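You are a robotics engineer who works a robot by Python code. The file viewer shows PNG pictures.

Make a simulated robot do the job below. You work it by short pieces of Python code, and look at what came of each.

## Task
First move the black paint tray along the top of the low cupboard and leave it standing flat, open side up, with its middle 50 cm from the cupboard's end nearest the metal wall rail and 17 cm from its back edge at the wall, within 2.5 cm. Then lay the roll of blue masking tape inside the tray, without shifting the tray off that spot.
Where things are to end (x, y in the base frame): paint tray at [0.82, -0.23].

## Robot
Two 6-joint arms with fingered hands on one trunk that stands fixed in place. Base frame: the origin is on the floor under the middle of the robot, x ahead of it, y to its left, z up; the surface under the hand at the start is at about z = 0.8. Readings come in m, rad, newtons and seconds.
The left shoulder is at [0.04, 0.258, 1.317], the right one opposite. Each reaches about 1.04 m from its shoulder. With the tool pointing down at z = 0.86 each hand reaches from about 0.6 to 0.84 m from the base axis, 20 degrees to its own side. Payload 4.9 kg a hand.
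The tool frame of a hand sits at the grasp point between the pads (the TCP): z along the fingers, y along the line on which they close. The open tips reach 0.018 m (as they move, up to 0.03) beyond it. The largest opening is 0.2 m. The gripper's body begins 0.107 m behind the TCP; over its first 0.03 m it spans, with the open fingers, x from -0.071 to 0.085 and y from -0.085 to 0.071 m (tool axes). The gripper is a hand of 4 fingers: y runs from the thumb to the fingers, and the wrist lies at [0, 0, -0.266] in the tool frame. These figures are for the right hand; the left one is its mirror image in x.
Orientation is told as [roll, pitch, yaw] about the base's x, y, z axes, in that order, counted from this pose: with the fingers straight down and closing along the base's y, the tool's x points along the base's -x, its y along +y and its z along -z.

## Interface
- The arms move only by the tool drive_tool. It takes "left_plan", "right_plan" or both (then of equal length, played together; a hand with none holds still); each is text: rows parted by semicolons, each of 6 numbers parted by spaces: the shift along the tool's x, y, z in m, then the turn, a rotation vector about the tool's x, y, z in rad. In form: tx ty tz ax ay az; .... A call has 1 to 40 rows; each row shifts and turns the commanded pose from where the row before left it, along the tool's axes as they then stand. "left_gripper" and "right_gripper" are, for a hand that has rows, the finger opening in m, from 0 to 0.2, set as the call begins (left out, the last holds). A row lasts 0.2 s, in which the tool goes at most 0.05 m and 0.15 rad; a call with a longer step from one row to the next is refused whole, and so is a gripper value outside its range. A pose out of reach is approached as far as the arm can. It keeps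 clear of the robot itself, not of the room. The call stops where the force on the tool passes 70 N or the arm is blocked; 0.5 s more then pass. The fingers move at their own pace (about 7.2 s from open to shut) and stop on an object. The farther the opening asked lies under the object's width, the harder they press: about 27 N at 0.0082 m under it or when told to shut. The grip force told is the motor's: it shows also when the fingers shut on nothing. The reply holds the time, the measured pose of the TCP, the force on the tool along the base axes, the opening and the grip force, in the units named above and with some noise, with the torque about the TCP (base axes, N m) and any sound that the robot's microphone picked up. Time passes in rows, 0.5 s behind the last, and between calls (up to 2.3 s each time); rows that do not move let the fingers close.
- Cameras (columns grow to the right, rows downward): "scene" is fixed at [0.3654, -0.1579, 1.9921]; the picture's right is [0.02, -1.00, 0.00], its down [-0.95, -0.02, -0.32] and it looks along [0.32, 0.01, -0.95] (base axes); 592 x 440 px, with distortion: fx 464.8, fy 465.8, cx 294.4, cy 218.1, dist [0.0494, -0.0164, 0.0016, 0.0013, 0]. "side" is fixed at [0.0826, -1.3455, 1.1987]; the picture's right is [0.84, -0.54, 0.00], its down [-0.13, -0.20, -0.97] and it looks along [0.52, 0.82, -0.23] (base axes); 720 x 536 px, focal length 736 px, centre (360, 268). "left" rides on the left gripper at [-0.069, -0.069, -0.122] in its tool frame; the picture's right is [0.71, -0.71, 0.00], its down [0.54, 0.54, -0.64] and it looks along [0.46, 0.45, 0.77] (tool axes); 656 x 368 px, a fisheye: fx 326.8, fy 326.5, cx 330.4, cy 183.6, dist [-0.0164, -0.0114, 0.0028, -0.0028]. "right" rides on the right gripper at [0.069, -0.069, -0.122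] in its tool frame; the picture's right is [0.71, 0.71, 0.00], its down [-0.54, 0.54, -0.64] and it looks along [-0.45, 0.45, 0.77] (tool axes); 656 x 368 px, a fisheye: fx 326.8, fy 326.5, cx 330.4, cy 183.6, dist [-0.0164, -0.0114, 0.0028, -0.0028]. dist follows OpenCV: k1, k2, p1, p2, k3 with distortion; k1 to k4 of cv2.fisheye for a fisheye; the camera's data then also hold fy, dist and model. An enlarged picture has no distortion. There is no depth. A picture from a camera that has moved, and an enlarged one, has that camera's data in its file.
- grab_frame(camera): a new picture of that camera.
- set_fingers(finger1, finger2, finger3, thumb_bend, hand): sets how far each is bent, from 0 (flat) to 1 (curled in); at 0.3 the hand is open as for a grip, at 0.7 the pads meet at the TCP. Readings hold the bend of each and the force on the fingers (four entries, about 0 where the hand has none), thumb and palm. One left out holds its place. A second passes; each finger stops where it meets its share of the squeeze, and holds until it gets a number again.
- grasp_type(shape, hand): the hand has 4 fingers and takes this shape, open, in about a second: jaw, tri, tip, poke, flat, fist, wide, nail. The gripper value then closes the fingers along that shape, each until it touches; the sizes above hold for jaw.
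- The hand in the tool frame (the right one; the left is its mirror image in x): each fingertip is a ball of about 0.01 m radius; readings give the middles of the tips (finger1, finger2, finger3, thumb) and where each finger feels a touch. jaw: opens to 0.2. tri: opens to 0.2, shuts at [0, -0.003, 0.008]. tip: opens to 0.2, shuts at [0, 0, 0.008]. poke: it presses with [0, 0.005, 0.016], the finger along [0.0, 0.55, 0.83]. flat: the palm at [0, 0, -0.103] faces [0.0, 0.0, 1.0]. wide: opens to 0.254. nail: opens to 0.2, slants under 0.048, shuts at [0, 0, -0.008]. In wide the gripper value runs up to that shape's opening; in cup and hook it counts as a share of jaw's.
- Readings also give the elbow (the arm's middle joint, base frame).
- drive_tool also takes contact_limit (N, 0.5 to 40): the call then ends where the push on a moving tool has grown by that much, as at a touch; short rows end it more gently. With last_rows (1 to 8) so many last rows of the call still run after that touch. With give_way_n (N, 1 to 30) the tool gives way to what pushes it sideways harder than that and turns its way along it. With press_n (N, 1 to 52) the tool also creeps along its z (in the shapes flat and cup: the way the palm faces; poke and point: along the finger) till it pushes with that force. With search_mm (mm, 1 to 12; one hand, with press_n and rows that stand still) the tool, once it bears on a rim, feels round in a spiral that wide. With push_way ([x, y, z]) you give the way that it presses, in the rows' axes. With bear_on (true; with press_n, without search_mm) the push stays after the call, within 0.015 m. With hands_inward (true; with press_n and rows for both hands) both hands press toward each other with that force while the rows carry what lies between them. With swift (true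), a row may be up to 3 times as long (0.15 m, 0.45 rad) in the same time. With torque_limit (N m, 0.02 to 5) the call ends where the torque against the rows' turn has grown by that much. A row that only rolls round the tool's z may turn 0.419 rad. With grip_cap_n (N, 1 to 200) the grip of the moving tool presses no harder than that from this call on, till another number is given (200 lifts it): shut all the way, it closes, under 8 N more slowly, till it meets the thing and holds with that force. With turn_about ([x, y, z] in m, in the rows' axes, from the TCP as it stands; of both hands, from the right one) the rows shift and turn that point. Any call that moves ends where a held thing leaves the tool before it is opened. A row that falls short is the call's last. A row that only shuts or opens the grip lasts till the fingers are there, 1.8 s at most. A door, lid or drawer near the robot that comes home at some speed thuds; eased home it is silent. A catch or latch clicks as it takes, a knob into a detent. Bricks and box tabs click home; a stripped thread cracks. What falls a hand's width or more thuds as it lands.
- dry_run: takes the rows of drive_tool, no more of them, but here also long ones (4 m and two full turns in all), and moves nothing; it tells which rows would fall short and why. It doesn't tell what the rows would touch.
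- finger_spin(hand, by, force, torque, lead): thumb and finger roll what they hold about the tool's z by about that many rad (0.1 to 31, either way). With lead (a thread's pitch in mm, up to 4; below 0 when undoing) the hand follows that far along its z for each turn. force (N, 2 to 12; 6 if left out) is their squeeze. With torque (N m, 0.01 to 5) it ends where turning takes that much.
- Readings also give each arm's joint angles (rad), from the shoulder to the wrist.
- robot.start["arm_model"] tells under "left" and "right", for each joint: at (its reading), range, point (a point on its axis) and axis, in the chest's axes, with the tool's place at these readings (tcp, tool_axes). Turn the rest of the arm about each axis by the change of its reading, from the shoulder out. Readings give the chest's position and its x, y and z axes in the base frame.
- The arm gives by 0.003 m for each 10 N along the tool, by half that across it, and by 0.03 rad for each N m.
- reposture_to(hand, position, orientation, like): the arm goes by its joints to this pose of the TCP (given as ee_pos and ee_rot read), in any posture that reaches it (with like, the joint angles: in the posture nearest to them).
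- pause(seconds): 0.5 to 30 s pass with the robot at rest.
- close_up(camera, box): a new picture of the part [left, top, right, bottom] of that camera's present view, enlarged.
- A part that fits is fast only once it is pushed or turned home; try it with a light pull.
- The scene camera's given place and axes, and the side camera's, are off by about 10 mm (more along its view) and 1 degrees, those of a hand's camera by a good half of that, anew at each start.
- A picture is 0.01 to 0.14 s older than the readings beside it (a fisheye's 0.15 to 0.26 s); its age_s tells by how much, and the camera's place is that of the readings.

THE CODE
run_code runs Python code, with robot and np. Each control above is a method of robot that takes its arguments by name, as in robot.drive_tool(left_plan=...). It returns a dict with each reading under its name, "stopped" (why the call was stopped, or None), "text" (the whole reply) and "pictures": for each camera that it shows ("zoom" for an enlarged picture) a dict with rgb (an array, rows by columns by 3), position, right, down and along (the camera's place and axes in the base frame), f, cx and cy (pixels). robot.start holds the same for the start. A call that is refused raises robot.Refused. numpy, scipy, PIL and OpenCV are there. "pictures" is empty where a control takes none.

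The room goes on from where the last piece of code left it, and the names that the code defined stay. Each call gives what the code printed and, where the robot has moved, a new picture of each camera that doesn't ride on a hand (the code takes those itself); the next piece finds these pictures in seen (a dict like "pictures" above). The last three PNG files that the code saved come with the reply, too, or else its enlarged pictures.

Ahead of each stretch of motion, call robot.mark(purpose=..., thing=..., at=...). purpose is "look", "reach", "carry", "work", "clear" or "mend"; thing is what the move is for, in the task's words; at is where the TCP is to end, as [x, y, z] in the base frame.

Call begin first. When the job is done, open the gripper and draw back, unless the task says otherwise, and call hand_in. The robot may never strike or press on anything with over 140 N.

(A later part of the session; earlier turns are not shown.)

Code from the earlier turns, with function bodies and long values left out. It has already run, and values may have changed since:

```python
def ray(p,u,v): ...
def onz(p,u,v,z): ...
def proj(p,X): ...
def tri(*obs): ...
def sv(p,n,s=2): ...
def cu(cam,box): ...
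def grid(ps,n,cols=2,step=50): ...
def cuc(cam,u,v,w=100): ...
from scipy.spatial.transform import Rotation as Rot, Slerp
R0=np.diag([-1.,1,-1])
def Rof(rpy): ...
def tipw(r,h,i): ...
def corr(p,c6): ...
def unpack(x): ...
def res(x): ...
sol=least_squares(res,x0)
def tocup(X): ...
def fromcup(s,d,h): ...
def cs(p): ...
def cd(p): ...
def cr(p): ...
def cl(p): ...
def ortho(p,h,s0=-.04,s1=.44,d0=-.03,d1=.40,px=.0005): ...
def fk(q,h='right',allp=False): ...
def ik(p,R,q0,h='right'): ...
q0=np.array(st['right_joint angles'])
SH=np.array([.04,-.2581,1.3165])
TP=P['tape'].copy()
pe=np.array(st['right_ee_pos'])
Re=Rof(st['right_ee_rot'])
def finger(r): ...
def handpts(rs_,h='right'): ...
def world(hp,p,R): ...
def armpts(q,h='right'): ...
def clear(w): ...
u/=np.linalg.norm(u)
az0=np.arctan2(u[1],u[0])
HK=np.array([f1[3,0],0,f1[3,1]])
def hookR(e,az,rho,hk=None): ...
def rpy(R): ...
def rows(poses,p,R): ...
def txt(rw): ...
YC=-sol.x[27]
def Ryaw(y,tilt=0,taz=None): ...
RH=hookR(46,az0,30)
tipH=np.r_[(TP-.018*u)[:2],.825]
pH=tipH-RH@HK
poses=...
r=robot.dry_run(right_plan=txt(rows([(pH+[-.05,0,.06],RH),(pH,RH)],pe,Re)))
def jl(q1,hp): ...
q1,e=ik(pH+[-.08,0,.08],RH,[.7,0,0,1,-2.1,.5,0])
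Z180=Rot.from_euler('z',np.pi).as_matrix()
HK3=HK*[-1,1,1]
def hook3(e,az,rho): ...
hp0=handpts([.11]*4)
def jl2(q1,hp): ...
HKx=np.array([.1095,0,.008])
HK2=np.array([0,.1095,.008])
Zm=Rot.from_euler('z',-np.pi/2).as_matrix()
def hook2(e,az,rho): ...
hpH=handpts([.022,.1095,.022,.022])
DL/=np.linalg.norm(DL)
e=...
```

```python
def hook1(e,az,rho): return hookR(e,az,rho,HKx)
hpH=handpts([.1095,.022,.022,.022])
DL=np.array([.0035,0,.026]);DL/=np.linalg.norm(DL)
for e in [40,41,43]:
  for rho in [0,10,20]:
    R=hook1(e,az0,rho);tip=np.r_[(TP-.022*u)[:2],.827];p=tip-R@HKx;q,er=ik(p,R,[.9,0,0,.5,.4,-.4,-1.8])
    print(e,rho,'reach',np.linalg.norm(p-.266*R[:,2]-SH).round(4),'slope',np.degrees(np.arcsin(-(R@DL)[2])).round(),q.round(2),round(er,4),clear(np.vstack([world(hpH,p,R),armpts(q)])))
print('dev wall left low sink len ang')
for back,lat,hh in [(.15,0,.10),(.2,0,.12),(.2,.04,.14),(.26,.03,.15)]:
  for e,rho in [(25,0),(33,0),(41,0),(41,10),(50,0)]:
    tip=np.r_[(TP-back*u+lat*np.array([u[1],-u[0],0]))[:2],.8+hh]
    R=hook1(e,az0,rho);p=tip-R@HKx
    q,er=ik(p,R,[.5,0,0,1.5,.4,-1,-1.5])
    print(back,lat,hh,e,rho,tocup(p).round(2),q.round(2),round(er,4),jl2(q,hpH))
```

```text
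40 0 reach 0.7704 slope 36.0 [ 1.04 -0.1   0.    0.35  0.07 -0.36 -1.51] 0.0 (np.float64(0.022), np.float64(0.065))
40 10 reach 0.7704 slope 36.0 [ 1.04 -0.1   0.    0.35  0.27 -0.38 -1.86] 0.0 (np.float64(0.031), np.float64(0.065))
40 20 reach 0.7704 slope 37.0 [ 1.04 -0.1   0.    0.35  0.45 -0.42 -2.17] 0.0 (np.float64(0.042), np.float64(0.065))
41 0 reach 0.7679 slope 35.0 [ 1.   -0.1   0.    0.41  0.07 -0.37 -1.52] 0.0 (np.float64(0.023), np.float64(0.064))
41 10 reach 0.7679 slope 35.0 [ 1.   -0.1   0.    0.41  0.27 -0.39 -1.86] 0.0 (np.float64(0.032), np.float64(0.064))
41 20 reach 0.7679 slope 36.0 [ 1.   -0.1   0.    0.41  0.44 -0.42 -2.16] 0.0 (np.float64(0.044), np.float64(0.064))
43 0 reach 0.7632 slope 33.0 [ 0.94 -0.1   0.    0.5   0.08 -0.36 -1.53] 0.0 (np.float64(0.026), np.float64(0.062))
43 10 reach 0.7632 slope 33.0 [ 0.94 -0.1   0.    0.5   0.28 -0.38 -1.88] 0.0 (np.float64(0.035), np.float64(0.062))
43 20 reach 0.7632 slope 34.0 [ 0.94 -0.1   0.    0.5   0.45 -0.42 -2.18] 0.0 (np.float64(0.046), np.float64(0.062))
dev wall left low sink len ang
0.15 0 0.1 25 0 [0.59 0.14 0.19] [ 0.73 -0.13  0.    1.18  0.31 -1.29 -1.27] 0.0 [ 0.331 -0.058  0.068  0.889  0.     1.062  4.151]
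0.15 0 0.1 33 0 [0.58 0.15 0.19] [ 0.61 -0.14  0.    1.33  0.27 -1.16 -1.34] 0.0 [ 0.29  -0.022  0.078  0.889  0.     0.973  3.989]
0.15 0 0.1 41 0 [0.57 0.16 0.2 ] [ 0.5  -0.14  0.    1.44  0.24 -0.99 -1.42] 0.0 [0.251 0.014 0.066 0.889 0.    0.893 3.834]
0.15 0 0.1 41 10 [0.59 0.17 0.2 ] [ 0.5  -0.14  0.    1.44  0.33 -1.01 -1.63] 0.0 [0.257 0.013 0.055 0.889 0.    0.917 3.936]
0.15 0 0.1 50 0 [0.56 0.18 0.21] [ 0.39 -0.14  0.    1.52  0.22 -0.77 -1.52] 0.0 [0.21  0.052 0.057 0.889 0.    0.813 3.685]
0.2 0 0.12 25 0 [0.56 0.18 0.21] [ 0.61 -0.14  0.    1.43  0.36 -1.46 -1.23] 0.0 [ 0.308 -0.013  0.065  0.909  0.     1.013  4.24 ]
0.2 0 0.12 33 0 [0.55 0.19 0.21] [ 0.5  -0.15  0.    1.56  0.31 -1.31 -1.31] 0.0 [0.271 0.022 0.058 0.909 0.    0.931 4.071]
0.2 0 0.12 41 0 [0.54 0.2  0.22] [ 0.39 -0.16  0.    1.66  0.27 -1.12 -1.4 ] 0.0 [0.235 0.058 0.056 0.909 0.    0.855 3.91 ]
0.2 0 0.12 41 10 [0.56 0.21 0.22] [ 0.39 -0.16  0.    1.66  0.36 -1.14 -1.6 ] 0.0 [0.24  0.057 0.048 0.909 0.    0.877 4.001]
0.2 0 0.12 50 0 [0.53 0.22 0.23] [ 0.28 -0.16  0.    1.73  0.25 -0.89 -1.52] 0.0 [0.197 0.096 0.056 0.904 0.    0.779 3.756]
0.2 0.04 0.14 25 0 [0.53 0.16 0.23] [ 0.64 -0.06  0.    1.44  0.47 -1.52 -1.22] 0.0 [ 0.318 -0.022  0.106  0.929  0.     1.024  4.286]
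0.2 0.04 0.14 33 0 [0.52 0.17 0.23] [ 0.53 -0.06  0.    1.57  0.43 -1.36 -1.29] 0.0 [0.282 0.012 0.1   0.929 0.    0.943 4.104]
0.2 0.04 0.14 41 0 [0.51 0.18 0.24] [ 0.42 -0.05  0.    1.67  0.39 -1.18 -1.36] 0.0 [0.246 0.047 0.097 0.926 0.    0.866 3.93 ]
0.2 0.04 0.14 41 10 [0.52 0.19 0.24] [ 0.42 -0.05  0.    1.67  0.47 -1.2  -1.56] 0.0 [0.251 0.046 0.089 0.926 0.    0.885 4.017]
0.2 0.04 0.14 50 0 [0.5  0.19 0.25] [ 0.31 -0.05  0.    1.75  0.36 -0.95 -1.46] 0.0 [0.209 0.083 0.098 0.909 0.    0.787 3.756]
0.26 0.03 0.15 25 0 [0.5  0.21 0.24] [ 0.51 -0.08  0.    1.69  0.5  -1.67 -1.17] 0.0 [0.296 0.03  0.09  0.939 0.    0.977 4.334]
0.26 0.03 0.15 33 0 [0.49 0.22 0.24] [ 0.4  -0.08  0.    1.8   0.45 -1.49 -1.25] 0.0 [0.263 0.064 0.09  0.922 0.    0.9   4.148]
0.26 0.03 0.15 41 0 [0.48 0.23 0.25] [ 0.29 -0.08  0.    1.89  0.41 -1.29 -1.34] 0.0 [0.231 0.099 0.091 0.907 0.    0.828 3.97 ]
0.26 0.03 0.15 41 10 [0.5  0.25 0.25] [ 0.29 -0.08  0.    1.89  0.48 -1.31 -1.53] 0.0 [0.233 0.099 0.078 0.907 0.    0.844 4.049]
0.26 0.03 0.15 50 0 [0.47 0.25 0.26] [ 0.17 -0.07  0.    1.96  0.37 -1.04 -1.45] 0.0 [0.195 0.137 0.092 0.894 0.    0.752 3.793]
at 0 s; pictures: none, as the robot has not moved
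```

```python
from scipy.interpolate import PchipInterpolator
def path(wps,n,pt=np.zeros(3),ramp=.25,w=None):
    # wps: list of (position of tool point pt, R); smooth path, eased at both ends
    Pp=np.array([a for a,b in wps]);Rs=[b for a,b in wps]
    rv=np.array([Rot.from_matrix(r@Rs[0].T).as_rotvec() for r in Rs])
    seg=np.maximum(np.linalg.norm(np.diff(Pp,axis=0),axis=1),.25*np.linalg.norm(np.diff(rv,axis=0),axis=1))
    if w is not None: seg=seg*np.array(w)
    k=np.r_[0,np.cumsum(seg)]/seg.sum()
    fp=PchipInterpolator(k,Pp);fr=PchipInterpolator(k,rv)
    t=(np.arange(n)+.5)/n;v=np.minimum(1,np.minimum(t,1-t)/ramp);v=np.sin(v*np.pi/2);s=np.cumsum(v)/v.sum()
    out=[]
    for x in np.clip(s,0,1):
        R=Rot.from_rotvec(fr(x)).as_matrix()@Rs[0];out.append((fp(x)-R@pt,R))
    return out
def traypts(sc_,dc_):
    o=[]
    for h,ins in [(.064,0.002),(.058,0),(.064,.007),(.045,.010),(.025,.013),(.005,.016)]:
        a,b=.17-ins,.14-ins
        for t in np.linspace(-1,1,70): o+=[(sc_+a*t,dc_-b,h),(sc_+a*t,dc_+b,h),(sc_-a,dc_+b*t,h),(sc_+a,dc_+b*t,h)]
    for s in np.linspace(-.155,.16,64):
        h=np.interp(s,[-.041,-.025,.157],[.004,.030,.056])
        for t in np.linspace(-.125,.125,40): o.append((sc_+s,dc_+t,h))
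    return np.array([fromcup(*x) for x in o])
def ringpts(c):
    return np.array([[c[0]+r*np.cos(a),c[1]+r*np.sin(a),.8002+h] for a in np.linspace(0,2*np.pi,120) for r,h in[(.0383,.025),(.047,.025),(.056,.025),(.056,.012),(.0383,.012)]])
from scipy.spatial import cKDTree
def check(ps,hp,q,p0R0,obst={},every=1):
    rw=rows(ps,*p0R0);print('rows',len(rw),'max step',np.linalg.norm(rw[:,:3],axis=1).max().round(3),np.linalg.norm(rw[:,3:],axis=1).max().round(3))
    tr={k:cKDTree(v) for k,v in obst.items()}
    for i,(p,R) in enumerate(ps):
        q,er=ik(p,R,q);w=np.vstack([world(hp,p,R),armpts(q)])
        if i%every==0 or i==len(ps)-1: print(i,q.round(2),round(er,4),'wall,left',[float(x) for x in clear(w)],'low',round((w[:,2]-w[:,3]).min()-.8,3),{k:round(float((t.query(w[:,:3])[0]-w[:,3]).min()),3) for k,t in tr.items()})
    return q
def along(back,h,lat=0): return np.r_[(TP-back*u+lat*np.array([u[1],-u[0],0]))[:2],.8002+h]
Rpre=hook1(53,az0,0);tpre=along(.21,.13,.01);ppre=tpre-Rpre@HKx
qpre,er=ik(ppre,Rpre,[.3,-.1,0,1.7,.3,-.9,-1.5]);print(qpre,er,jl2(qpre,hpH))
Rhk=hook1(41,az0,12)
PA=path([(tpre,Rpre),(along(.08,.085),hook1(45,az0,8)),(along(.026,.055),hook1(41.5,az0,12)),(along(.019,.031),Rhk)],16,HKx,w=[1,1.3,2.5])
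T0=traypts(.174,.191)
q=check(PA,hpH,qpre,(ppre,Rpre),{'tray':T0,'ring':ringpts(TP)})
NB=np.array([DL[2],0,-DL[0]]);CP=HKx-.012*DL+.011*NB
park=fromcup(.455,.379,.025);dv=park-TP;dv[2]=0;dv/=np.linalg.norm(dv)
c0=PA[-1][0]+Rhk@CP;print('cp',tocup(c0),np.linalg.norm((c0-TP)[:2]))
Rde=hook1(18,az0,0)
PB=path([(c0,Rhk),(TP+dv*.040,Rhk),((TP+park)/2+dv*.038,hook1(30,az0,4)),(park+dv*.038,Rde)],28,CP,w=[2,1,1])
q=check(PB,hpH,q,PA[-1],{'tray':T0},3)
```

```text
[ 0.2298 -0.1362  0.      1.7928  0.2806 -0.8478 -1.541 ] 1.0478035583233373e-10 [0.186 0.114 0.068 0.899 0.    0.753 3.727]
rows 16 max step 0.025 0.031
0 [ 0.24 -0.14  0.    1.77  0.28 -0.85 -1.54] 0.0 wall,left [0.184, 0.066] low 0.106 {'tray': 0.119, 'ring': 0.171}
1 [ 0.28 -0.14  0.    1.72  0.28 -0.85 -1.55] 0.0 wall,left [0.174, 0.064] low 0.11 {'tray': 0.121, 'ring': 0.158}
2 [ 0.34 -0.14  0.    1.64  0.27 -0.84 -1.57] 0.0 wall,left [0.159, 0.059] low 0.109 {'tray': 0.123, 'ring': 0.14}
3 [ 0.4  -0.14  0.    1.55  0.27 -0.83 -1.58] 0.0 wall,left [0.142, 0.058] low 0.102 {'tray': 0.127, 'ring': 0.12}
4 [ 0.46 -0.13  0.    1.45  0.27 -0.81 -1.6 ] 0.0 wall,left [0.126, 0.062] low 0.095 {'tray': 0.132, 'ring': 0.1}
5 [ 0.53 -0.13  0.    1.35  0.26 -0.79 -1.62] 0.0 wall,left [0.11, 0.072] low 0.088 {'tray': 0.137, 'ring': 0.082}
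6 [ 0.59 -0.13  0.    1.24  0.26 -0.77 -1.65] 0.0 wall,left [0.096, 0.065] low 0.081 {'tray': 0.142, 'ring': 0.066}
7 [ 0.65 -0.12  0.    1.13  0.26 -0.73 -1.68] 0.0 wall,left [0.082, 0.059] low 0.073 {'tray': 0.147, 'ring': 0.052}
8 [ 0.73 -0.12  0.    1.    0.27 -0.69 -1.71] 0.0 wall,left [0.067, 0.057] low 0.066 {'tray': 0.153, 'ring': 0.041}
9 [ 0.81 -0.11  0.    0.84  0.28 -0.63 -1.76] 0.0 wall,left [0.053, 0.058] low 0.058 {'tray': 0.159, 'ring': 0.033}
10 [ 0.89 -0.11  0.    0.7   0.28 -0.57 -1.81] 0.0 wall,left [0.042, 0.062] low 0.049 {'tray': 0.163, 'ring': 0.025}
11 [ 0.93 -0.11  0.    0.6   0.29 -0.52 -1.84] 0.0 wall,left [0.037, 0.064] low 0.041 {'tray': 0.163, 'ring': 0.019}
12 [ 0.97 -0.11  0.    0.51  0.29 -0.47 -1.87] 0.0 wall,left [0.034, 0.064] low 0.033 {'tray': 0.161, 'ring': 0.015}
13 [ 1.   -0.1   0.    0.44  0.3  -0.42 -1.9 ] 0.0 wall,left [0.033, 0.065] low 0.026 {'tray': 0.159, 'ring': 0.01}
14 [ 1.02 -0.1   0.    0.39  0.31 -0.39 -1.92] 0.0 wall,left [0.032, 0.065] low 0.022 {'tray': 0.157, 'ring': 0.007}
15 [ 1.02 -0.1   0.    0.38  0.31 -0.38 -1.93] 0.0 wall,left [0.032, 0.065] low 0.02 {'tray': 0.156, 'ring': 0.005}
cp [0.6111 0.1013 0.0291] 0.035024831120680985
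rows 28 max step 0.017 0.029
0 [ 1.02 -0.1   0.    0.39  0.31 -0.38 -1.93] 0.0 wall,left [0.033, 0.064] low 0.02 {'tray': 0.156}
3 [ 0.94 -0.11  0.    0.51  0.27 -0.44 -1.87] 0.0 wall,left [0.043, 0.055] low 0.016 {'tray': 0.155}
6 [ 0.78 -0.13  0.    0.81  0.24 -0.63 -1.73] 0.0 wall,left [0.069, 0.046] low 0.016 {'tray': 0.14}
9 [ 0.64 -0.14  0.    1.08  0.23 -0.84 -1.59] 0.0 wall,left [0.107, 0.044] low 0.015 {'tray': 0.12}
12 [ 0.51 -0.16  0.    1.29  0.24 -1.03 -1.48] 0.0 wall,left [0.148, 0.055] low 0.014 {'tray': 0.101}
15 [ 0.42 -0.19  0.    1.45  0.25 -1.18 -1.41] 0.0 wall,left [0.185, 0.054] low 0.013 {'tray': 0.087}
18 [ 0.33 -0.21  0.    1.59  0.25 -1.31 -1.36] 0.0 wall,left [0.222, 0.054] low 0.012 {'tray': 0.077}
21 [ 0.25 -0.25  0.    1.71  0.26 -1.43 -1.33] 0.0 wall,left [0.26, 0.07] low 0.011 {'tray': 0.077}
24 [ 0.18 -0.27  0.    1.81  0.27 -1.52 -1.3 ] 0.0 wall,left [0.29, 0.087] low 0.01 {'tray': 0.089}
27 [ 0.16 -0.29  0.    1.84  0.27 -1.55 -1.29] 0.0 wall,left [0.302, 0.093] low 0.01 {'tray': 0.096}
at 0 s; pictures: none, as the robot has not moved
```

```python
def show(r,h='right'):
    print('stopped',r['stopped'],'t',r['clock'])
    for k in ['ee_pos','ee_rot','wrist_force','width','grasp_force','bend','finger forces','fingertips','joint angles']: print(' ',k,r[h+'_'+k])
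    for l in r['text'].split('\n'):
        if not l.startswith(('left_','right_','chest','clock')) or 'touch' in l: print(' >',l)
robot.mark(purpose='reach',thing='roll of blue masking tape',at=[float(x) for x in PA[-1][0]])
r=robot.set_fingers(finger2=.65,finger3=.65,thumb_bend=.65,hand='right');show(r)
try:
    r=robot.reposture_to(hand='right',position=[float(x) for x in ppre],orientation=[float(x) for x in rpy(Rpre)],like=[float(x) for x in qpre]);show(r)
    cur=(ppre,Rpre);print(ppre,rpy(Rpre))
    print(robot.dry_run(right_plan=txt(rows(PA+PB[1::2],*cur)))['text'])
except robot.Refused as e: print('refused',e)
```

```text
stopped None t 1.3
  ee_pos [0.4595, -0.5222, 1.1368]
  ee_rot [0.0, -0.001, -0.417]
  wrist_force [0.2, 0.2, 0.1]
  width 0.0977
  grasp_force 0.0
  bend [0.3, 0.5, 0.5, 0.65]
  finger forces [0.0, 0.1, 0.0, 0.1, 0.0, 0.0]
  fingertips [[0.109, -0.0002, 0.0081], [0.0004, 0.057, 0.0149], [-0.0566, 0.0003, 0.0146], [0.0003, -0.0279, 0.0115]]
  joint angles [0.012, 1.869, 0.0, 1.897, -1.845, 1.796, 1.74]
refused it found no way there; nothing moved
at 1 s; pictures: scene, side
```

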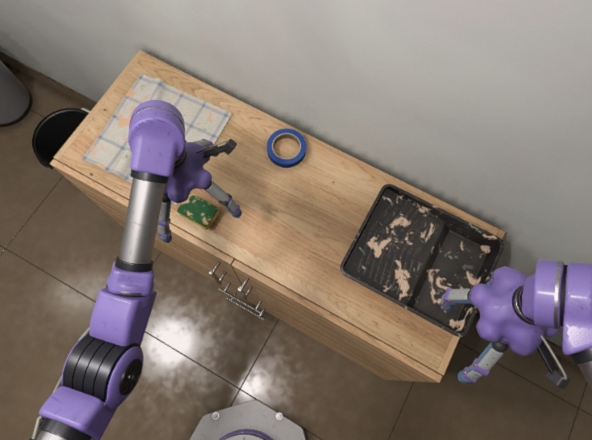

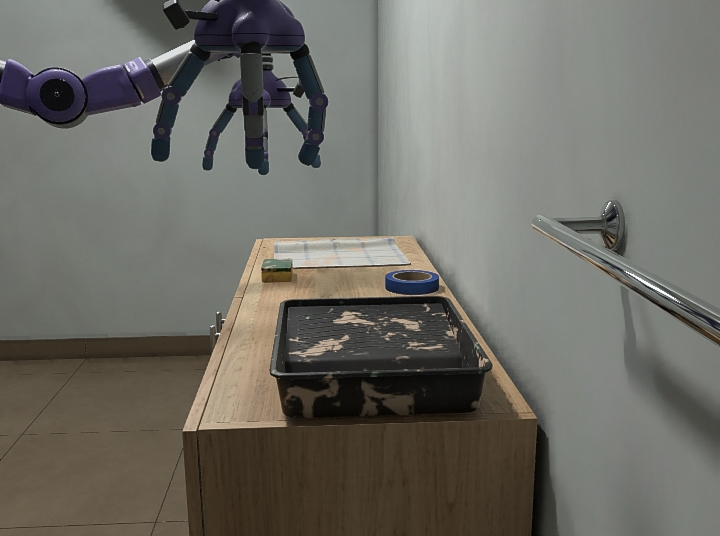

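```python
print(r['text'])
hpH=handpts([.1095,.057,.057,.028])
def prof(q1):
    T0=fk(q0)[0];T1=fk(q1)[0];o=[]
    for t in np.linspace(0,1,21):
        T,R=fk(q0+(q1-q0)*t);o.append(np.linalg.norm(T-(T0+(T1-T0)*t)))
    return round(max(o),3)
print('same-fraction dev',prof(qpre))
for n,ps in [('pre',(ppre,Rpre)),('hook',PA[-1]),('dragend',PB[-1])]:
    print(n,robot.dry_run(right_plan=txt(rows([ps],pe,Re)))['text'])
for rho in [12,20,28]:
    R=hook1(41,az0,rho);p=along(.019,.031)-R@HKx;q,er=ik(p,R,[.9,0,0,.5,.4,-.4,-1.8]);print(rho,q.round(2),clear(np.vstack([world(hpH,p,R),armpts(q)])))
for back,lat,hh in [(.28,.03,.17),(.33,.08,.2),(.38,.12,.22),(.38,.2,.22)]:
  for e in [50,60,68]:
    R=hook1(e,az0,0);p=along(back,hh,lat)-R@HKx
    q,er=ik(p,R,[.3,0,0,1.8,.4,-1,-1.5])
    print(back,lat,hh,e,tocup(p).round(2),q.round(2),round(er,4),jl2(q,hpH),prof(q))
```

```text
clock: 1.3
left_ee_pos: [0.7362, 0.0497, 1.0608]
left_ee_rot: [0.002, -0.002, -0.419]
left_wrist_force: [0.2, 0.2, 0.1]
left_mean force: [-0.03, -0.23, -0.07]
left_wrist_torque: [0.01, 0.0, -0.04]
left_width: 0.1999
left_grasp_force: 0.1
left_shape: jaw
left_bend: [0.3, 0.3, 0.3, 0.3]
left_finger forces: [0.0, 0.0, 0.1, 0.0, 0.0, 0.1]
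left_fingertips: [[-0.1107, 0.0, 0.0074], [-0.0002, 0.1103, 0.0085], [0.1093, 0.0001, 0.0084], [-0.0001, -0.1102, 0.0082]]
left_joint angles: [1.11, -0.325, 0.0, 0.876, 0.967, -2.672, 2.503]
left_elbow: [0.3721, 0.1401, 1.1894]
right_ee_pos: [0.4595, -0.5222, 1.1368]
right_ee_rot: [0.0, -0.001, -0.417]
right_wrist_force: [0.2, 0.2, 0.1]
right_mean force: [-0.17, 0.11, -0.4]
right_wrist_torque: [0.01, -0.01, 0.03]
right_width: 0.0977
right_grasp_force: 0.0
right_shape: fingers
right_bend: [0.3, 0.5, 0.5, 0.65]
right_finger forces: [0.0, 0.1, 0.0, 0.1, 0.0, 0.0]
right_fingertips: [[0.109, -0.0002, 0.0081], [0.0004, 0.057, 0.0149], [-0.0566, 0.0003, 0.0146], [0.0003, -0.0279, 0.0115]]
right_joint angles: [0.012, 1.869, 0.0, 1.897, -1.845, 1.796, 1.74]
right_elbow: [0.0712, -0.6136, 1.4271]
chest position: [-0.0004, 0.0003, 1.3163]
chest axes: [[1.0, 0.0, 0.0], [0.0, 1.0, 0.0], [0.0, 0.0, 1.0]]
same-fraction dev 0.187
pre right hand would fall short: row 1 (row 1: joint 2, 6 at its end (1 is at the shoulder); short by 0.254 m and 0.75 rad; another posture of the arm reaches the last pose)
right fingertips at the last pose, as now bent (base frame): [[0.762, -0.19, 0.931], [0.792, -0.131, 1.034], [0.812, -0.185, 1.088], [0.797, -0.215, 1.035]]
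hook right hand would fall short: row 1 (row 1: joint 2 at its end (1 is at the shoulder); short by 0.505 m and 0.96 rad; another posture of the arm reaches the last pose)
right fingertips at the last pose, as now bent (base frame): [[0.951, -0.16, 0.832], [0.988, -0.079, 0.916], [1.027, -0.119, 0.973], [1.007, -0.16, 0.93]]
dragend right hand would fall short: row 1 (row 1: joint 2 at its end (1 is at the shoulder); short by 0.288 m and 0.506 rad; no clear posture reaches the last pose from here; it does with the tool turned by [0.122, 0.192, 0.122] rad about the base axes)
right fingertips at the last pose, as now bent (base frame): [[0.595, -0.165, 0.822], [0.677, -0.099, 0.886], [0.726, -0.151, 0.922], [0.683, -0.183, 0.889]]
12 [ 1.02 -0.1   0.    0.38  0.31 -0.38 -1.93] (np.float64(0.027), np.float64(0.065))
20 [ 1.02 -0.1   0.    0.38  0.45 -0.41 -2.17] (np.float64(0.036), np.float64(0.065))
28 [ 1.02 -0.1   0.    0.38  0.56 -0.46 -2.38] (np.float64(0.046), np.float64(0.065))
0.28 0.03 0.17 50 [0.46 0.26 0.28] [ 0.15 -0.08  0.    2.04  0.39 -1.12 -1.42] 0.0 [0.193 0.15  0.079 0.892 0.    0.749 3.83 ] 0.197
0.28 0.03 0.17 60 [0.45 0.28 0.28] [ 0.02 -0.06  0.    2.08  0.36 -0.8  -1.56] 0.0 [0.158 0.189 0.081 0.885 0.    0.677 3.684] 0.175
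0.28 0.03 0.17 68 [0.44 0.29 0.28] [-0.06 -0.05  0.    2.07  0.39 -0.53 -1.72] 0.0 [0.138 0.218 0.084 0.883 0.    0.635 3.649] 0.168
0.33 0.08 0.2 50 [0.39 0.28 0.31] [ 0.09  0.23  0.    2.2   0.56 -1.2  -1.18] 0.0 [0.194 0.175 0.14  0.898 0.    0.72  3.676] 0.217
0.33 0.08 0.2 60 [0.38 0.29 0.31] [-0.06  0.27  0.    2.24  0.41 -0.85 -1.23] 0.0 [0.153 0.219 0.146 0.896 0.006 0.638 3.483] 0.198
0.33 0.08 0.2 68 [0.37 0.3  0.31] [-0.16  0.28  0.    2.23  0.27 -0.56 -1.26] 0.0 [0.127 0.249 0.151 0.898 0.014 0.583 3.405] 0.191
0.38 0.12 0.22 50 [0.33 0.29 0.33] [-0.04  0.74  0.    2.33  0.62 -1.08 -0.79] 0.0 [0.168 0.217 0.193 0.979 0.01  0.645 3.286] 0.224
0.38 0.12 0.22 60 [0.32 0.31 0.33] [-0.23  0.86  0.    2.36  0.21 -0.76 -0.55] 0.0 [0.121 0.262 0.174 1.009 0.028 0.544 2.992] 0.199
0.38 0.12 0.22 68 [0.31 0.32 0.33] [-0.34  0.86  0.    2.35 -0.23 -0.58 -0.27] 0.0 [0.098 0.262 0.175 1.006 0.049 0.49  2.839] 0.186
0.38 0.2 0.22 50 [0.27 0.25 0.33] [-0.3   1.57  0.    2.22  0.21 -0.64  0.09] 0.0053 [0.127 0.204 0.209 1.008 0.011 0.466 2.389] 0.176
0.38 0.2 0.22 60 [0.26 0.26 0.33] [-0.44  1.57  0.    2.24 -0.34 -0.75  0.59] 0.0162 [0.094 0.217 0.199 1.004 0.034 0.401 2.226] 0.152
0.38 0.2 0.22 68 [0.25 0.28 0.33] [-0.56  1.57  0.    2.23 -0.65 -0.9   0.91] 0.0151 [0.082 0.231 0.204 0.98  0.055 0.378 2.189] 0.147
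at 1 s; pictures: scene, side
```

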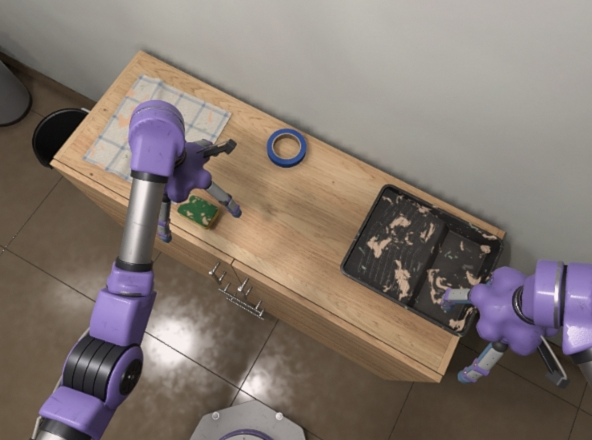

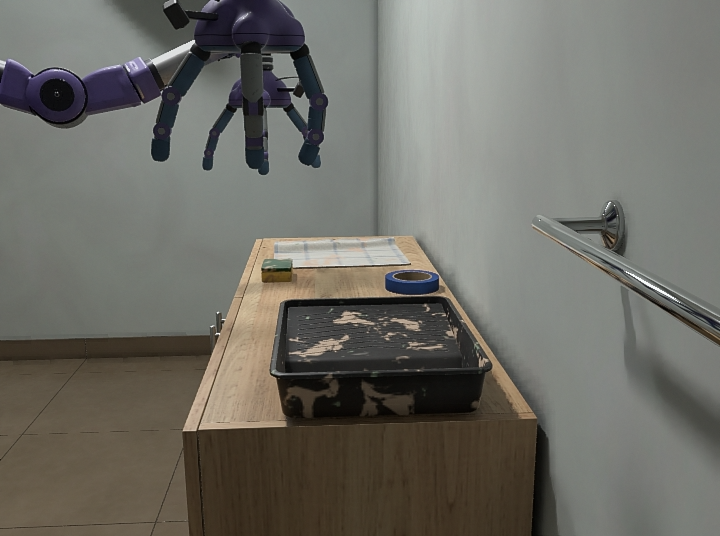

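```python
done=False
for back,lat,hh,e in [(.24,.03,.15,60),(.28,.04,.17,60),(.28,.05,.17,67),(.33,.08,.2,62),(.36,.11,.21,60)]:
    Rpre=hook1(e,az0,0);tpre=along(back,hh,lat);ppre=tpre-Rpre@HKx
    qpre,er=ik(ppre,Rpre,[.3,0,0,1.8,.4,-1,-1.5]);print(back,e,qpre.round(2),jl2(qpre,hpH))
    try:
        r=robot.reposture_to(hand='right',position=[float(x) for x in ppre],orientation=[float(x) for x in rpy(Rpre)],like=[float(x) for x in qpre]);show(r)
        cur=(ppre,Rpre);print(ppre,rpy(Rpre));done=True;break
    except robot.Refused as ex: print('refused',ex)
```

```text
0.24 60 [ 0.1  -0.07  0.    1.93  0.34 -0.72 -1.59] [0.163 0.155 0.075 0.889 0.    0.691 3.656]
refused it found no way there; nothing moved
0.28 60 [ 0.03 -0.02  0.    2.08  0.37 -0.8  -1.52] [0.16  0.186 0.091 0.884 0.    0.674 3.654]
refused it found no way there; nothing moved
0.28 67 [-0.05  0.04  0.    2.07  0.38 -0.55 -1.6 ] [0.144 0.209 0.103 0.882 0.    0.63  3.581]
refused it found no way there; nothing moved
0.33 62 [-0.09  0.28  0.    2.24  0.38 -0.78 -1.24] [0.146 0.227 0.147 0.896 0.008 0.623 3.456]
refused it found no way there; nothing moved
0.36 60 [-0.15  0.61  0.    2.3   0.34 -0.78 -0.88] [0.137 0.241 0.174 0.948 0.016 0.587 3.217]
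stopped None t 9.2
  ee_pos [0.6317, -0.3053, 1.1194]
  ee_rot [0.019, -1.426, 0.092]
  wrist_force [1.0, -0.2, 0.3]
  width 0.097
  grasp_force 0.1
  bend [0.3, 0.65, 0.65, 0.65]
  finger forces [0.0, 0.1, 0.0, 0.0, 0.0, 0.0]
  fingertips [[0.109, -0.0002, 0.0081], [-0.0004, 0.0231, 0.0076], [-0.0231, 0.0, 0.0086], [0.0001, -0.0218, 0.0082]]
  joint angles [-0.747, 2.532, 0.0, 2.302, 2.272, 1.449, -2.379]
[ 0.6318 -0.3044  1.1197] [ 0.     -1.4274  0.1083]
at 9 s; pictures: scene, side
```

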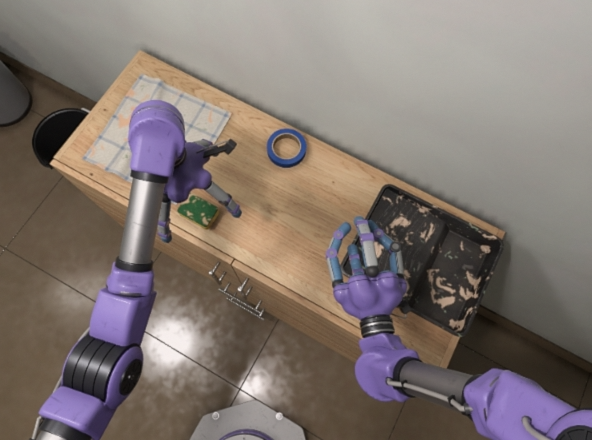

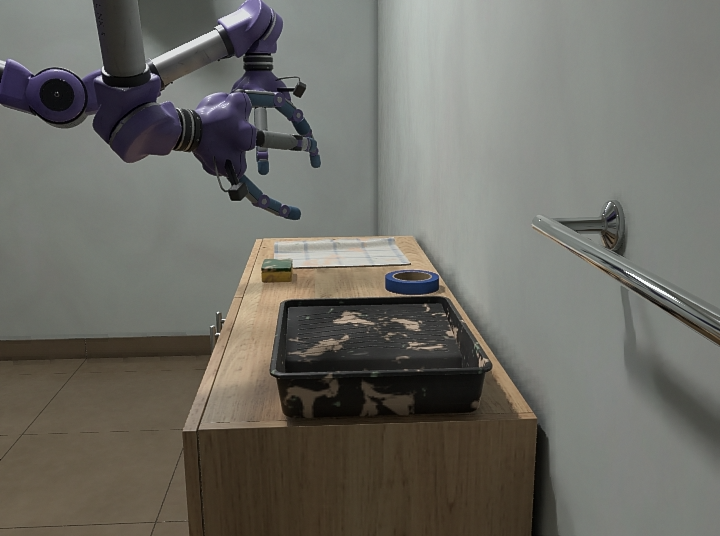

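```python
qn=np.array(r['right_joint angles']);print(fk(qn)[0])
def jlp(qa,qb,hp,n=11,pr=True):
    T0,Ra=fk(qa);T1,Rb=fk(qb);Ln=np.linalg.norm(T1-T0);d=(T1-T0)/max(Ln,1e-6);sl=Slerp([0,1],Rot.from_matrix([Ra,Rb]));o=[]
    for t in np.linspace(0,1,n):
        q=qa+(qb-qa)*t;T,R,pts,ax=fk(q,allp=True);wh=world(hp,T,R);w=np.vstack([wh,armpts(q)]);v=T-T0
        row=[np.linalg.norm(v-d*np.clip(v@d,0,Ln)),*clear(w),(wh[:,2]-wh[:,3]).min(),min(T0[2],T1[2])-T[2],(sl(t).inv()*Rot.from_matrix(R)).magnitude()];o.append(row)
        if pr: print(round(t,1),tocup(T).round(3),'dev,wall,left,handlow,sink,rotdev',np.round(row,3),'z',R[:,2].round(2),'elbow',pts[3].round(2))
    o=np.array(o);return np.round([o[:,0].max(),o[:,1].min(),o[:,2].min(),o[:,3].min(),o[:,4].max(),o[:,5].max()],3)
jlp(q0,qn,hpH);print();jlp(q0,qpre,hpH)
def allik(p,R):
    sols=[]
    for s1 in ([.3,0,0,1.8],[-.7,2.5,0,2.2],[0,2,0,1.5]):
        for j4 in(-2,0,2):
            for j5 in(-1,1):
                for j6 in(-2,2):
                    q,e=ik(p,R,s1+[j4,j5,j6])
                    if e<1e-4 and not any(np.abs(q-x).max()<.02 for x in sols): sols.append(q)
    return sols
for s in allik(*cur): print(s.round(2),jlp(q0,s,hpH,21,False))
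```

```text
[ 0.6323 -0.3051  1.1198]
0.0 [0.065 0.343 0.337] dev,wall,left,handlow,sink,rotdev [ 0.     0.262  0.446  1.107 -0.017  0.   ] z [ 0. -0. -1.] elbow [ 0.07 -0.61  1.43]
0.1 [0.132 0.434 0.335] dev,wall,left,handlow,sink,rotdev [ 0.101  0.281  0.402  1.095 -0.015  0.581] z [-0.18  0.31 -0.93] elbow [ 0.08 -0.61  1.45]
0.2 [0.195 0.513 0.363] dev,wall,left,handlow,sink,rotdev [ 0.192  0.291  0.336  1.122 -0.043  1.083] z [-0.33  0.58 -0.74] elbow [ 0.09 -0.6   1.47]
0.3 [0.254 0.566 0.413] dev,wall,left,handlow,sink,rotdev [ 0.265  0.303  0.258  1.169 -0.094  1.476] z [-0.39  0.79 -0.47] elbow [ 0.11 -0.59  1.48]
0.4 [0.309 0.584 0.471] dev,wall,left,handlow,sink,rotdev [ 0.314  0.316  0.213  1.172 -0.151  1.727] z [-0.33  0.93 -0.15] elbow [ 0.13 -0.57  1.5 ]
0.5 [0.357 0.565 0.52 ] dev,wall,left,handlow,sink,rotdev [ 0.332  0.331  0.196  1.178 -0.201  1.81 ] z [-0.16  0.98  0.13] elbow [ 0.15 -0.56  1.51]
0.6 [0.395 0.515 0.545] dev,wall,left,handlow,sink,rotdev [ 0.318  0.349  0.167  1.182 -0.226  1.717] z [0.11 0.94 0.32] elbow [ 0.17 -0.54  1.52]
0.7 [0.417 0.447 0.536] dev,wall,left,handlow,sink,rotdev [ 0.274  0.369  0.139  1.162 -0.216  1.459] z [0.42 0.82 0.39] elbow [ 0.2  -0.53  1.52]
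0.8 [0.417 0.377 0.49 ] dev,wall,left,handlow,sink,rotdev [ 0.203  0.331  0.142  1.131 -0.17   1.064] z [0.71 0.63 0.32] elbow [ 0.22 -0.51  1.53]
0.9 [0.392 0.322 0.413] dev,wall,left,handlow,sink,rotdev [ 0.11   0.28   0.149  1.084 -0.094  0.567] z [0.92 0.38 0.12] elbow [ 0.25 -0.49  1.52]
1.0 [0.34  0.298 0.32 ] dev,wall,left,handlow,sink,rotdev [0.    0.257 0.185 0.999 0.    0.   ] z [ 0.98  0.11 -0.14] elbow [ 0.27 -0.47  1.52]

0.0 [0.065 0.343 0.337] dev,wall,left,handlow,sink,rotdev [ 0.     0.262  0.446  1.107 -0.017  0.   ] z [ 0. -0. -1.] elbow [ 0.07 -0.61  1.43]
0.1 [0.152 0.359 0.307] dev,wall,left,handlow,sink,rotdev [0.039 0.279 0.366 1.072 0.013 0.441] z [ 0.12  0.29 -0.95] elbow [ 0.07 -0.63  1.38]
0.2 [0.237 0.376 0.307] dev,wall,left,handlow,sink,rotdev [0.063 0.289 0.293 1.048 0.013 0.798] z [ 0.24  0.55 -0.8 ] elbow [ 0.07 -0.63  1.33]
0.3 [0.308 0.387 0.333] dev,wall,left,handlow,sink,rotdev [ 0.083  0.303  0.233  1.044 -0.014  1.053] z [ 0.35  0.75 -0.56] elbow [ 0.07 -0.63  1.29]
0.4 [0.356 0.385 0.375] dev,wall,left,handlow,sink,rotdev [ 0.104  0.319  0.217  1.065 -0.055  1.194] z [ 0.48  0.83 -0.29] elbow [ 0.07 -0.62  1.24]
0.5 [0.379 0.369 0.416] dev,wall,left,handlow,sink,rotdev [ 0.126  0.311  0.188  1.099 -0.097  1.215] z [ 0.61  0.79 -0.03] elbow [ 0.06 -0.61  1.19]
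0.6 [0.379 0.342 0.443] dev,wall,left,handlow,sink,rotdev [ 0.137  0.293  0.174  1.117 -0.124  1.122] z [0.74 0.66 0.16] elbow [ 0.06 -0.59  1.15]
0.7 [0.365 0.312 0.445] dev,wall,left,handlow,sink,rotdev [ 0.129  0.268  0.19   1.111 -0.126  0.931] z [0.85 0.47 0.23] elbow [ 0.05 -0.57  1.11]
0.8 [0.349 0.289 0.421] dev,wall,left,handlow,sink,rotdev [ 0.102  0.247  0.202  1.093 -0.101  0.664] z [0.94 0.29 0.19] elbow [ 0.04 -0.54  1.07]
0.9 [0.339 0.283 0.375] dev,wall,left,handlow,sink,rotdev [ 0.058  0.242  0.205  1.056 -0.056  0.345] z [0.99 0.16 0.05] elbow [ 0.04 -0.51  1.04]
1.0 [0.34  0.298 0.32 ] dev,wall,left,handlow,sink,rotdev [0.    0.258 0.185 0.999 0.    0.   ] z [ 0.98  0.11 -0.14] elbow [ 0.03 -0.47  1.01]
[-0.15  0.61  0.    2.3   0.34 -0.78 -0.88] [0.137 0.242 0.174 0.999 0.017 1.219]
[-0.75  2.54  0.    2.3  -0.03 -1.45  1.6 ] [0.027 0.248 0.162 0.998 0.021 0.458]
[-0.75  2.54  0.    2.3   2.27  1.45 -2.38] [ 0.333  0.258  0.132  0.999 -0.     1.812]
at 9 s; pictures: none, as the robot has not moved
```

```python
hpH=handpts([.1095,.023,.023,.022])
print('dev wall left handlow sink rotdev')
cands=[]
for back,lat,hh in [(.05,0,.065),(.09,0,.08),(.14,0,.09),(.2,.02,.10),(.26,.04,.13)]:
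  for e,rho in [(41,10),(50,5),(58,0)]:
    R=hook1(e,az0,rho);t=along(back,hh,lat);p=t-R@HKx
    q,er=ik(p,R,[.4,-.1,0,1.4,.3,-1,-1.5]);q2,er2=ik(p,R,[.4,-.1,0,1.4,-2.7,1,1.]);q3,er3=ik(p,R,[.4,-.1,0,1.4,2.7,1,1.])
    print(back,hh,e,p.round(2),q.round(2),round(er,4),'other',round(min(er2,er3),3),jlp(qn,q,hpH,21,False),'elbow',fk(q,allp=True)[2][3].round(2))
```

```text
dev wall left handlow sink rotdev
0.05 0.065 41 [ 0.96 -0.14  0.97] [ 0.81 -0.11  0.    0.85  0.27 -0.67 -1.72] 0.0 other 0.022 [ 0.393 -0.06   0.059  0.844  0.007  0.716] elbow [ 0.33 -0.22  1.08]
0.05 0.065 50 [ 0.95 -0.15  0.97] [ 0.68 -0.12  0.    0.99  0.22 -0.49 -1.71] 0.0 other 0.021 [ 0.352 -0.028  0.055  0.848  0.004  0.66 ] elbow [ 0.3  -0.21  1.05]
0.05 0.065 58 [ 0.93 -0.16  0.97] [ 0.59 -0.11  0.    1.05  0.18 -0.29 -1.7 ] 0.0 other 0.012 [ 0.337 -0.012  0.063  0.852  0.002  0.636] elbow [ 0.27 -0.22  1.03]
0.09 0.08 41 [ 0.92 -0.15  0.98] [ 0.66 -0.12  0.    1.13  0.29 -0.83 -1.67] 0.0 other 0.017 [ 0.3   -0.005  0.06   0.86   0.005  0.608] elbow [ 0.29 -0.21  1.05]
0.09 0.08 50 [ 0.91 -0.16  0.99] [ 0.55 -0.13  0.    1.23  0.24 -0.63 -1.67] 0.0 other 0.021 [0.27  0.024 0.065 0.865 0.003 0.573] elbow [ 0.26 -0.21  1.02]
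0.09 0.08 58 [ 0.89 -0.17  0.99] [ 0.46 -0.12  0.    1.28  0.2  -0.41 -1.67] 0.0 other 0.02 [0.259 0.042 0.075 0.868 0.001 0.554] elbow [ 0.24 -0.21  1.  ]
0.14 0.09 41 [ 0.87 -0.15  0.99] [ 0.52 -0.14  0.    1.38  0.32 -0.97 -1.64] 0.0 other 0.011 [0.212 0.057 0.06  0.872 0.004 0.533] elbow [ 0.25 -0.21  1.01]
0.14 0.09 50 [ 0.86 -0.16  1.  ] [ 0.41 -0.14  0.    1.47  0.26 -0.74 -1.65] 0.0 other 0.019 [0.189 0.083 0.057 0.877 0.001 0.512] elbow [ 0.22 -0.21  0.99]
0.14 0.09 58 [ 0.84 -0.17  1.  ] [ 0.33 -0.14  0.    1.5   0.22 -0.52 -1.66] 0.0 other 0.023 [0.185 0.102 0.06  0.879 0.    0.497] elbow [ 0.19 -0.21  0.98]
0.2 0.1 41 [ 0.81 -0.18  1.  ] [ 0.38 -0.1   0.    1.63  0.4  -1.09 -1.62] 0.0 other 0.012 [0.13  0.122 0.066 0.887 0.    0.484] elbow [ 0.21 -0.22  0.98]
0.2 0.1 50 [ 0.8  -0.19  1.01] [ 0.27 -0.1   0.    1.7   0.34 -0.85 -1.64] 0.0 other 0.023 [0.119 0.146 0.073 0.889 0.    0.473] elbow [ 0.17 -0.22  0.97]
0.2 0.1 58 [ 0.78 -0.2   1.01] [ 0.18 -0.1   0.    1.73  0.3  -0.61 -1.65] 0.0 other 0.029 [0.119 0.161 0.081 0.889 0.    0.459] elbow [ 0.14 -0.22  0.96]
0.26 0.13 41 [ 0.76 -0.2   1.03] [ 0.27 -0.04  0.    1.87  0.5  -1.25 -1.54] 0.0 other 0.011 [0.076 0.184 0.087 0.919 0.    0.477] elbow [ 0.17 -0.24  0.97]
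0.26 0.13 50 [ 0.74 -0.21  1.04] [ 0.15 -0.03  0.    1.93  0.42 -0.99 -1.56] 0.0 other 0.024 [0.072 0.203 0.094 0.919 0.    0.477] elbow [ 0.13 -0.25  0.95]
0.26 0.13 58 [ 0.73 -0.22  1.04] [ 0.06 -0.02  0.    1.96  0.36 -0.73 -1.56] 0.0 other 0.034 [0.073 0.216 0.103 0.919 0.    0.469] elbow [ 0.09 -0.25  0.95]
at 9 s; pictures: none, as the robot has not moved
```

```python
robot.mark(purpose='reach',thing='roll of blue masking tape',at=[float(x) for x in PA[-1][0]])
for back,lat,hh,e,rho in [(.22,.025,.11,48,5),(.26,.04,.13,50,5)]:
    R_=hook1(e,az0,rho);t_=along(back,hh,lat);p_=t_-R_@HKx
    q_,er=ik(p_,R_,[.3,0,0,1.8,.4,-1,-1.5]);print(back,e,q_.round(2),jlp(qn,q_,hpH,21,False))
    try:
        r=robot.reposture_to(hand='right',position=[float(x) for x in p_],orientation=[float(x) for x in rpy(R_)],like=[float(x) for x in q_]);show(r)
        Rpre,tpre,ppre,qpre=R_,t_,p_,q_;cur=(ppre,Rpre);print(ppre,rpy(Rpre));break
    except robot.Refused as ex: print('refused',ex)
```

```text
0.22 48 [ 0.25 -0.09  0.    1.77  0.37 -0.95 -1.59] [0.1   0.161 0.077 0.899 0.    0.476]
refused it found no way there; nothing moved
0.26 50 [ 0.15 -0.03  0.    1.93  0.42 -0.99 -1.56] [0.072 0.203 0.094 0.919 0.    0.477]
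refused it found no way there; nothing moved
at 9 s; pictures: scene, side
```

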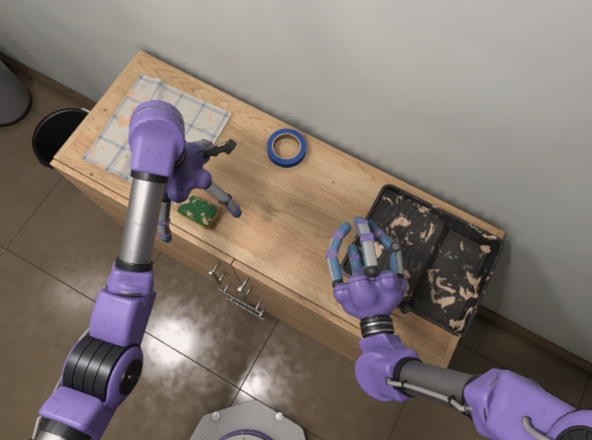

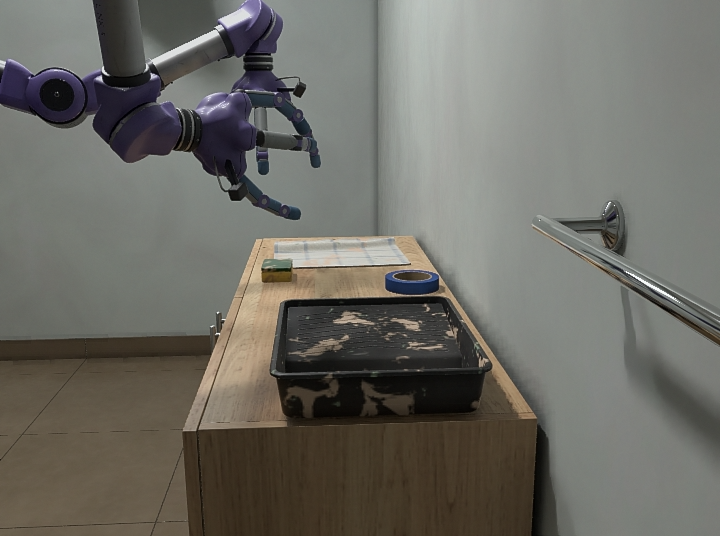

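```python
print('dev wall left handlow sink rotdev')
tT=cKDTree(T0)
def trayclear(qa,qb,hp):
    m=9
    for t in np.linspace(0,1,31):
        w=world(hp,*fk(qa+(qb-qa)*t));m=min(m,(tT.query(w[:,:3])[0]-w[:,3]).min())
    return round(m,3)
for back,lat,hh in [(.16,0,.07),(.2,0,.08),(.24,.0,.09),(.28,.0,.10)]:
  for e,rho in [(0,0),(12,0),(22,0),(32,0)]:
    R=hook1(e,az0,rho);t=along(back,hh,lat);p=t-R@HKx
    q,er=ik(p,R,[.4,-.1,0,1.4,.3,-1,-1.5]);q2,er2=ik(p,R,[.4,-.1,0,1.4,-2.7,1,1.]);q3,er3=ik(p,R,[.4,-.1,0,1.4,2.7,1,1.])
    print(back,hh,e,p.round(2),q.round(2),round(er,4),'other',round(min(er2,er3),3),jlp(qn,q,hpH,21,False),'elbow over tcp',round(fk(q,allp=True)[2][3][2]-p[2],3),'tray',trayclear(qn,q,hpH))
```

```text
dev wall left handlow sink rotdev
0.16 0.07 0 [ 0.91 -0.16  0.92] [ 1.28 -0.11  0.    0.17  0.31 -1.23 -1.23] 0.0133 other 0.013 [ 0.578 -0.137  0.042  0.802  0.031  0.985] elbow over tcp 0.325 tray -0.009
0.16 0.07 12 [ 0.9  -0.16  0.94] [ 0.92 -0.12  0.    0.83  0.34 -1.38 -1.21] 0.0 other 0.0 [ 0.385 -0.056  0.048  0.825  0.018  0.704] elbow over tcp 0.18 tray -0.007
0.16 0.07 22 [ 0.88 -0.17  0.95] [ 0.73 -0.13  0.    1.12  0.3  -1.29 -1.27] 0.0 other 0.0 [ 0.296 -0.004  0.07   0.838  0.01   0.615] elbow over tcp 0.111 tray -0.009
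0.16 0.07 32 [ 0.87 -0.17  0.96] [ 0.58 -0.13  0.    1.32  0.26 -1.12 -1.35] 0.0 other 0.0 [0.234 0.04  0.072 0.849 0.005 0.569] elbow over tcp 0.061 tray 0.01
0.2 0.08 0 [ 0.87 -0.17  0.93] [ 1.03 -0.11  0.    0.68  0.42 -1.58 -1.12] 0.0 other 0.0 [ 0.425 -0.071  0.041  0.816  0.029  0.751] elbow over tcp 0.225 tray -0.009
0.2 0.08 12 [ 0.86 -0.17  0.95] [ 0.78 -0.13  0.    1.11  0.39 -1.55 -1.17] 0.0 other 0.0 [0.299 0.    0.061 0.837 0.016 0.612] elbow over tcp 0.128 tray -0.008
0.2 0.08 22 [ 0.84 -0.17  0.96] [ 0.62 -0.14  0.    1.34  0.34 -1.41 -1.24] 0.0 other 0.0 [0.228 0.047 0.068 0.85  0.009 0.564] elbow over tcp 0.072 tray 0.003
0.2 0.08 32 [ 0.83 -0.17  0.97] [ 0.47 -0.15  0.    1.5   0.29 -1.22 -1.34] 0.0 other 0.0 [0.173 0.088 0.057 0.86  0.004 0.539] elbow over tcp 0.03 tray 0.024
0.24 0.09 0 [ 0.83 -0.17  0.94] [ 0.86 -0.12  0.    1.    0.49 -1.79 -1.05] 0.0 other 0.0 [ 0.324 -0.006  0.05   0.828  0.028  0.627] elbow over tcp 0.162 tray -0.01
0.24 0.09 12 [ 0.82 -0.17  0.96] [ 0.67 -0.14  0.    1.32  0.43 -1.68 -1.13] 0.0 other 0.0 [0.231 0.053 0.064 0.848 0.015 0.561] elbow over tcp 0.089 tray -0.008
0.24 0.09 22 [ 0.8  -0.17  0.97] [ 0.52 -0.15  0.    1.52  0.37 -1.52 -1.22] 0.0 other 0.0 [0.17  0.096 0.055 0.861 0.008 0.539] elbow over tcp 0.041 tray 0.015
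0.24 0.09 32 [ 0.79 -0.18  0.98] [ 0.38 -0.16  0.    1.67  0.31 -1.31 -1.33] 0.0 other 0.0 [0.122 0.135 0.055 0.872 0.003 0.529] elbow over tcp 0.004 tray 0.036
0.28 0.1 0 [ 0.79 -0.18  0.95] [ 0.74 -0.13  0.    1.23  0.55 -1.95 -0.99] 0.0 other 0.0 [0.252 0.05  0.062 0.839 0.027 0.561] elbow over tcp 0.118 tray -0.008
0.28 0.1 12 [ 0.78 -0.18  0.97] [ 0.57 -0.15  0.    1.5   0.47 -1.8  -1.09] 0.0 other 0.0 [0.174 0.104 0.055 0.859 0.015 0.536] elbow over tcp 0.056 tray 0.002
0.28 0.1 22 [ 0.76 -0.18  0.98] [ 0.43 -0.16  0.    1.68  0.4  -1.62 -1.2 ] 0.0 other 0.0 [0.121 0.143 0.056 0.872 0.007 0.534] elbow over tcp 0.014 tray 0.025
0.28 0.1 32 [ 0.75 -0.18  0.99] [ 0.3  -0.18  0.    1.82  0.34 -1.39 -1.32] 0.0 other 0.0 [0.079 0.18  0.06  0.883 0.001 0.534] elbow over tcp -0.019 tray 0.046
at 9 s; pictures: none, as the robot has not moved
```

```python
R_=hook1(45,az0,6);t_=along(.2,.11,.02);p_=t_-R_@HKx
q_,er=ik(p_,R_,[.3,0,0,1.8,.4,-1,-1.5]);print(q_)
qc,er=ik(*cur,qn);print(qc,er)
for n in [20,30,40]:
    ps=[fk(qc+(q_-qc)*t) for t in np.linspace(0,1,n+1)[1:]]
    rw=rows(ps,*cur);print(n,np.linalg.norm(rw[:,:3],axis=1).max(),np.linalg.norm(rw[:,3:],axis=1).max())
    d=robot.dry_run(right_plan=txt(rw));print(d['text'])
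print(d.keys())
R=hook1(28,az0,0);p=along(.23,.09)-R@HKx
for s in allik(p,R): print(s.round(2),jlp(qn,s,hpH,21,False))
```

```text
[ 0.3356 -0.1029  0.      1.6809  0.3597 -1.0122 -1.5746]
[-0.7471  2.5367  0.      2.304   2.2743  1.4522 -2.3812] 1.5627935082882258e-07
20 0.04855401488917483 0.08848348141322211
every row is in reach
right fingertips at the last pose, as now bent (base frame): [[0.774, -0.198, 0.911], [0.811, -0.161, 1.009], [0.824, -0.18, 1.031], [0.819, -0.205, 1.012]]
30 0.03279604557608482 0.05993733671036181
every row is in reach
right fingertips at the last pose, as now bent (base frame): [[0.774, -0.198, 0.91], [0.811, -0.161, 1.008], [0.824, -0.18, 1.031], [0.819, -0.205, 1.012]]
40 0.024755132500241278 0.04530108672393784
every row is in reach
right fingertips at the last pose, as now bent (base frame): [[0.774, -0.199, 0.91], [0.811, -0.161, 1.008], [0.823, -0.18, 1.031], [0.819, -0.205, 1.012]]
dict_keys(['stopped', 'text', 'every row is in reach', 'right fingertips at the last pose, as now bent (base frame)', 'pictures'])
[ 0.46 -0.15  0.    1.57  0.33 -1.38 -1.28] [0.152 0.108 0.054 0.868 0.005 0.535]
[ 0.46 -0.15  0.    1.57  2.69  1.38  1.07] [0.394 0.085 0.054 0.854 0.051 3.059]
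at 9 s; pictures: scene, side
```

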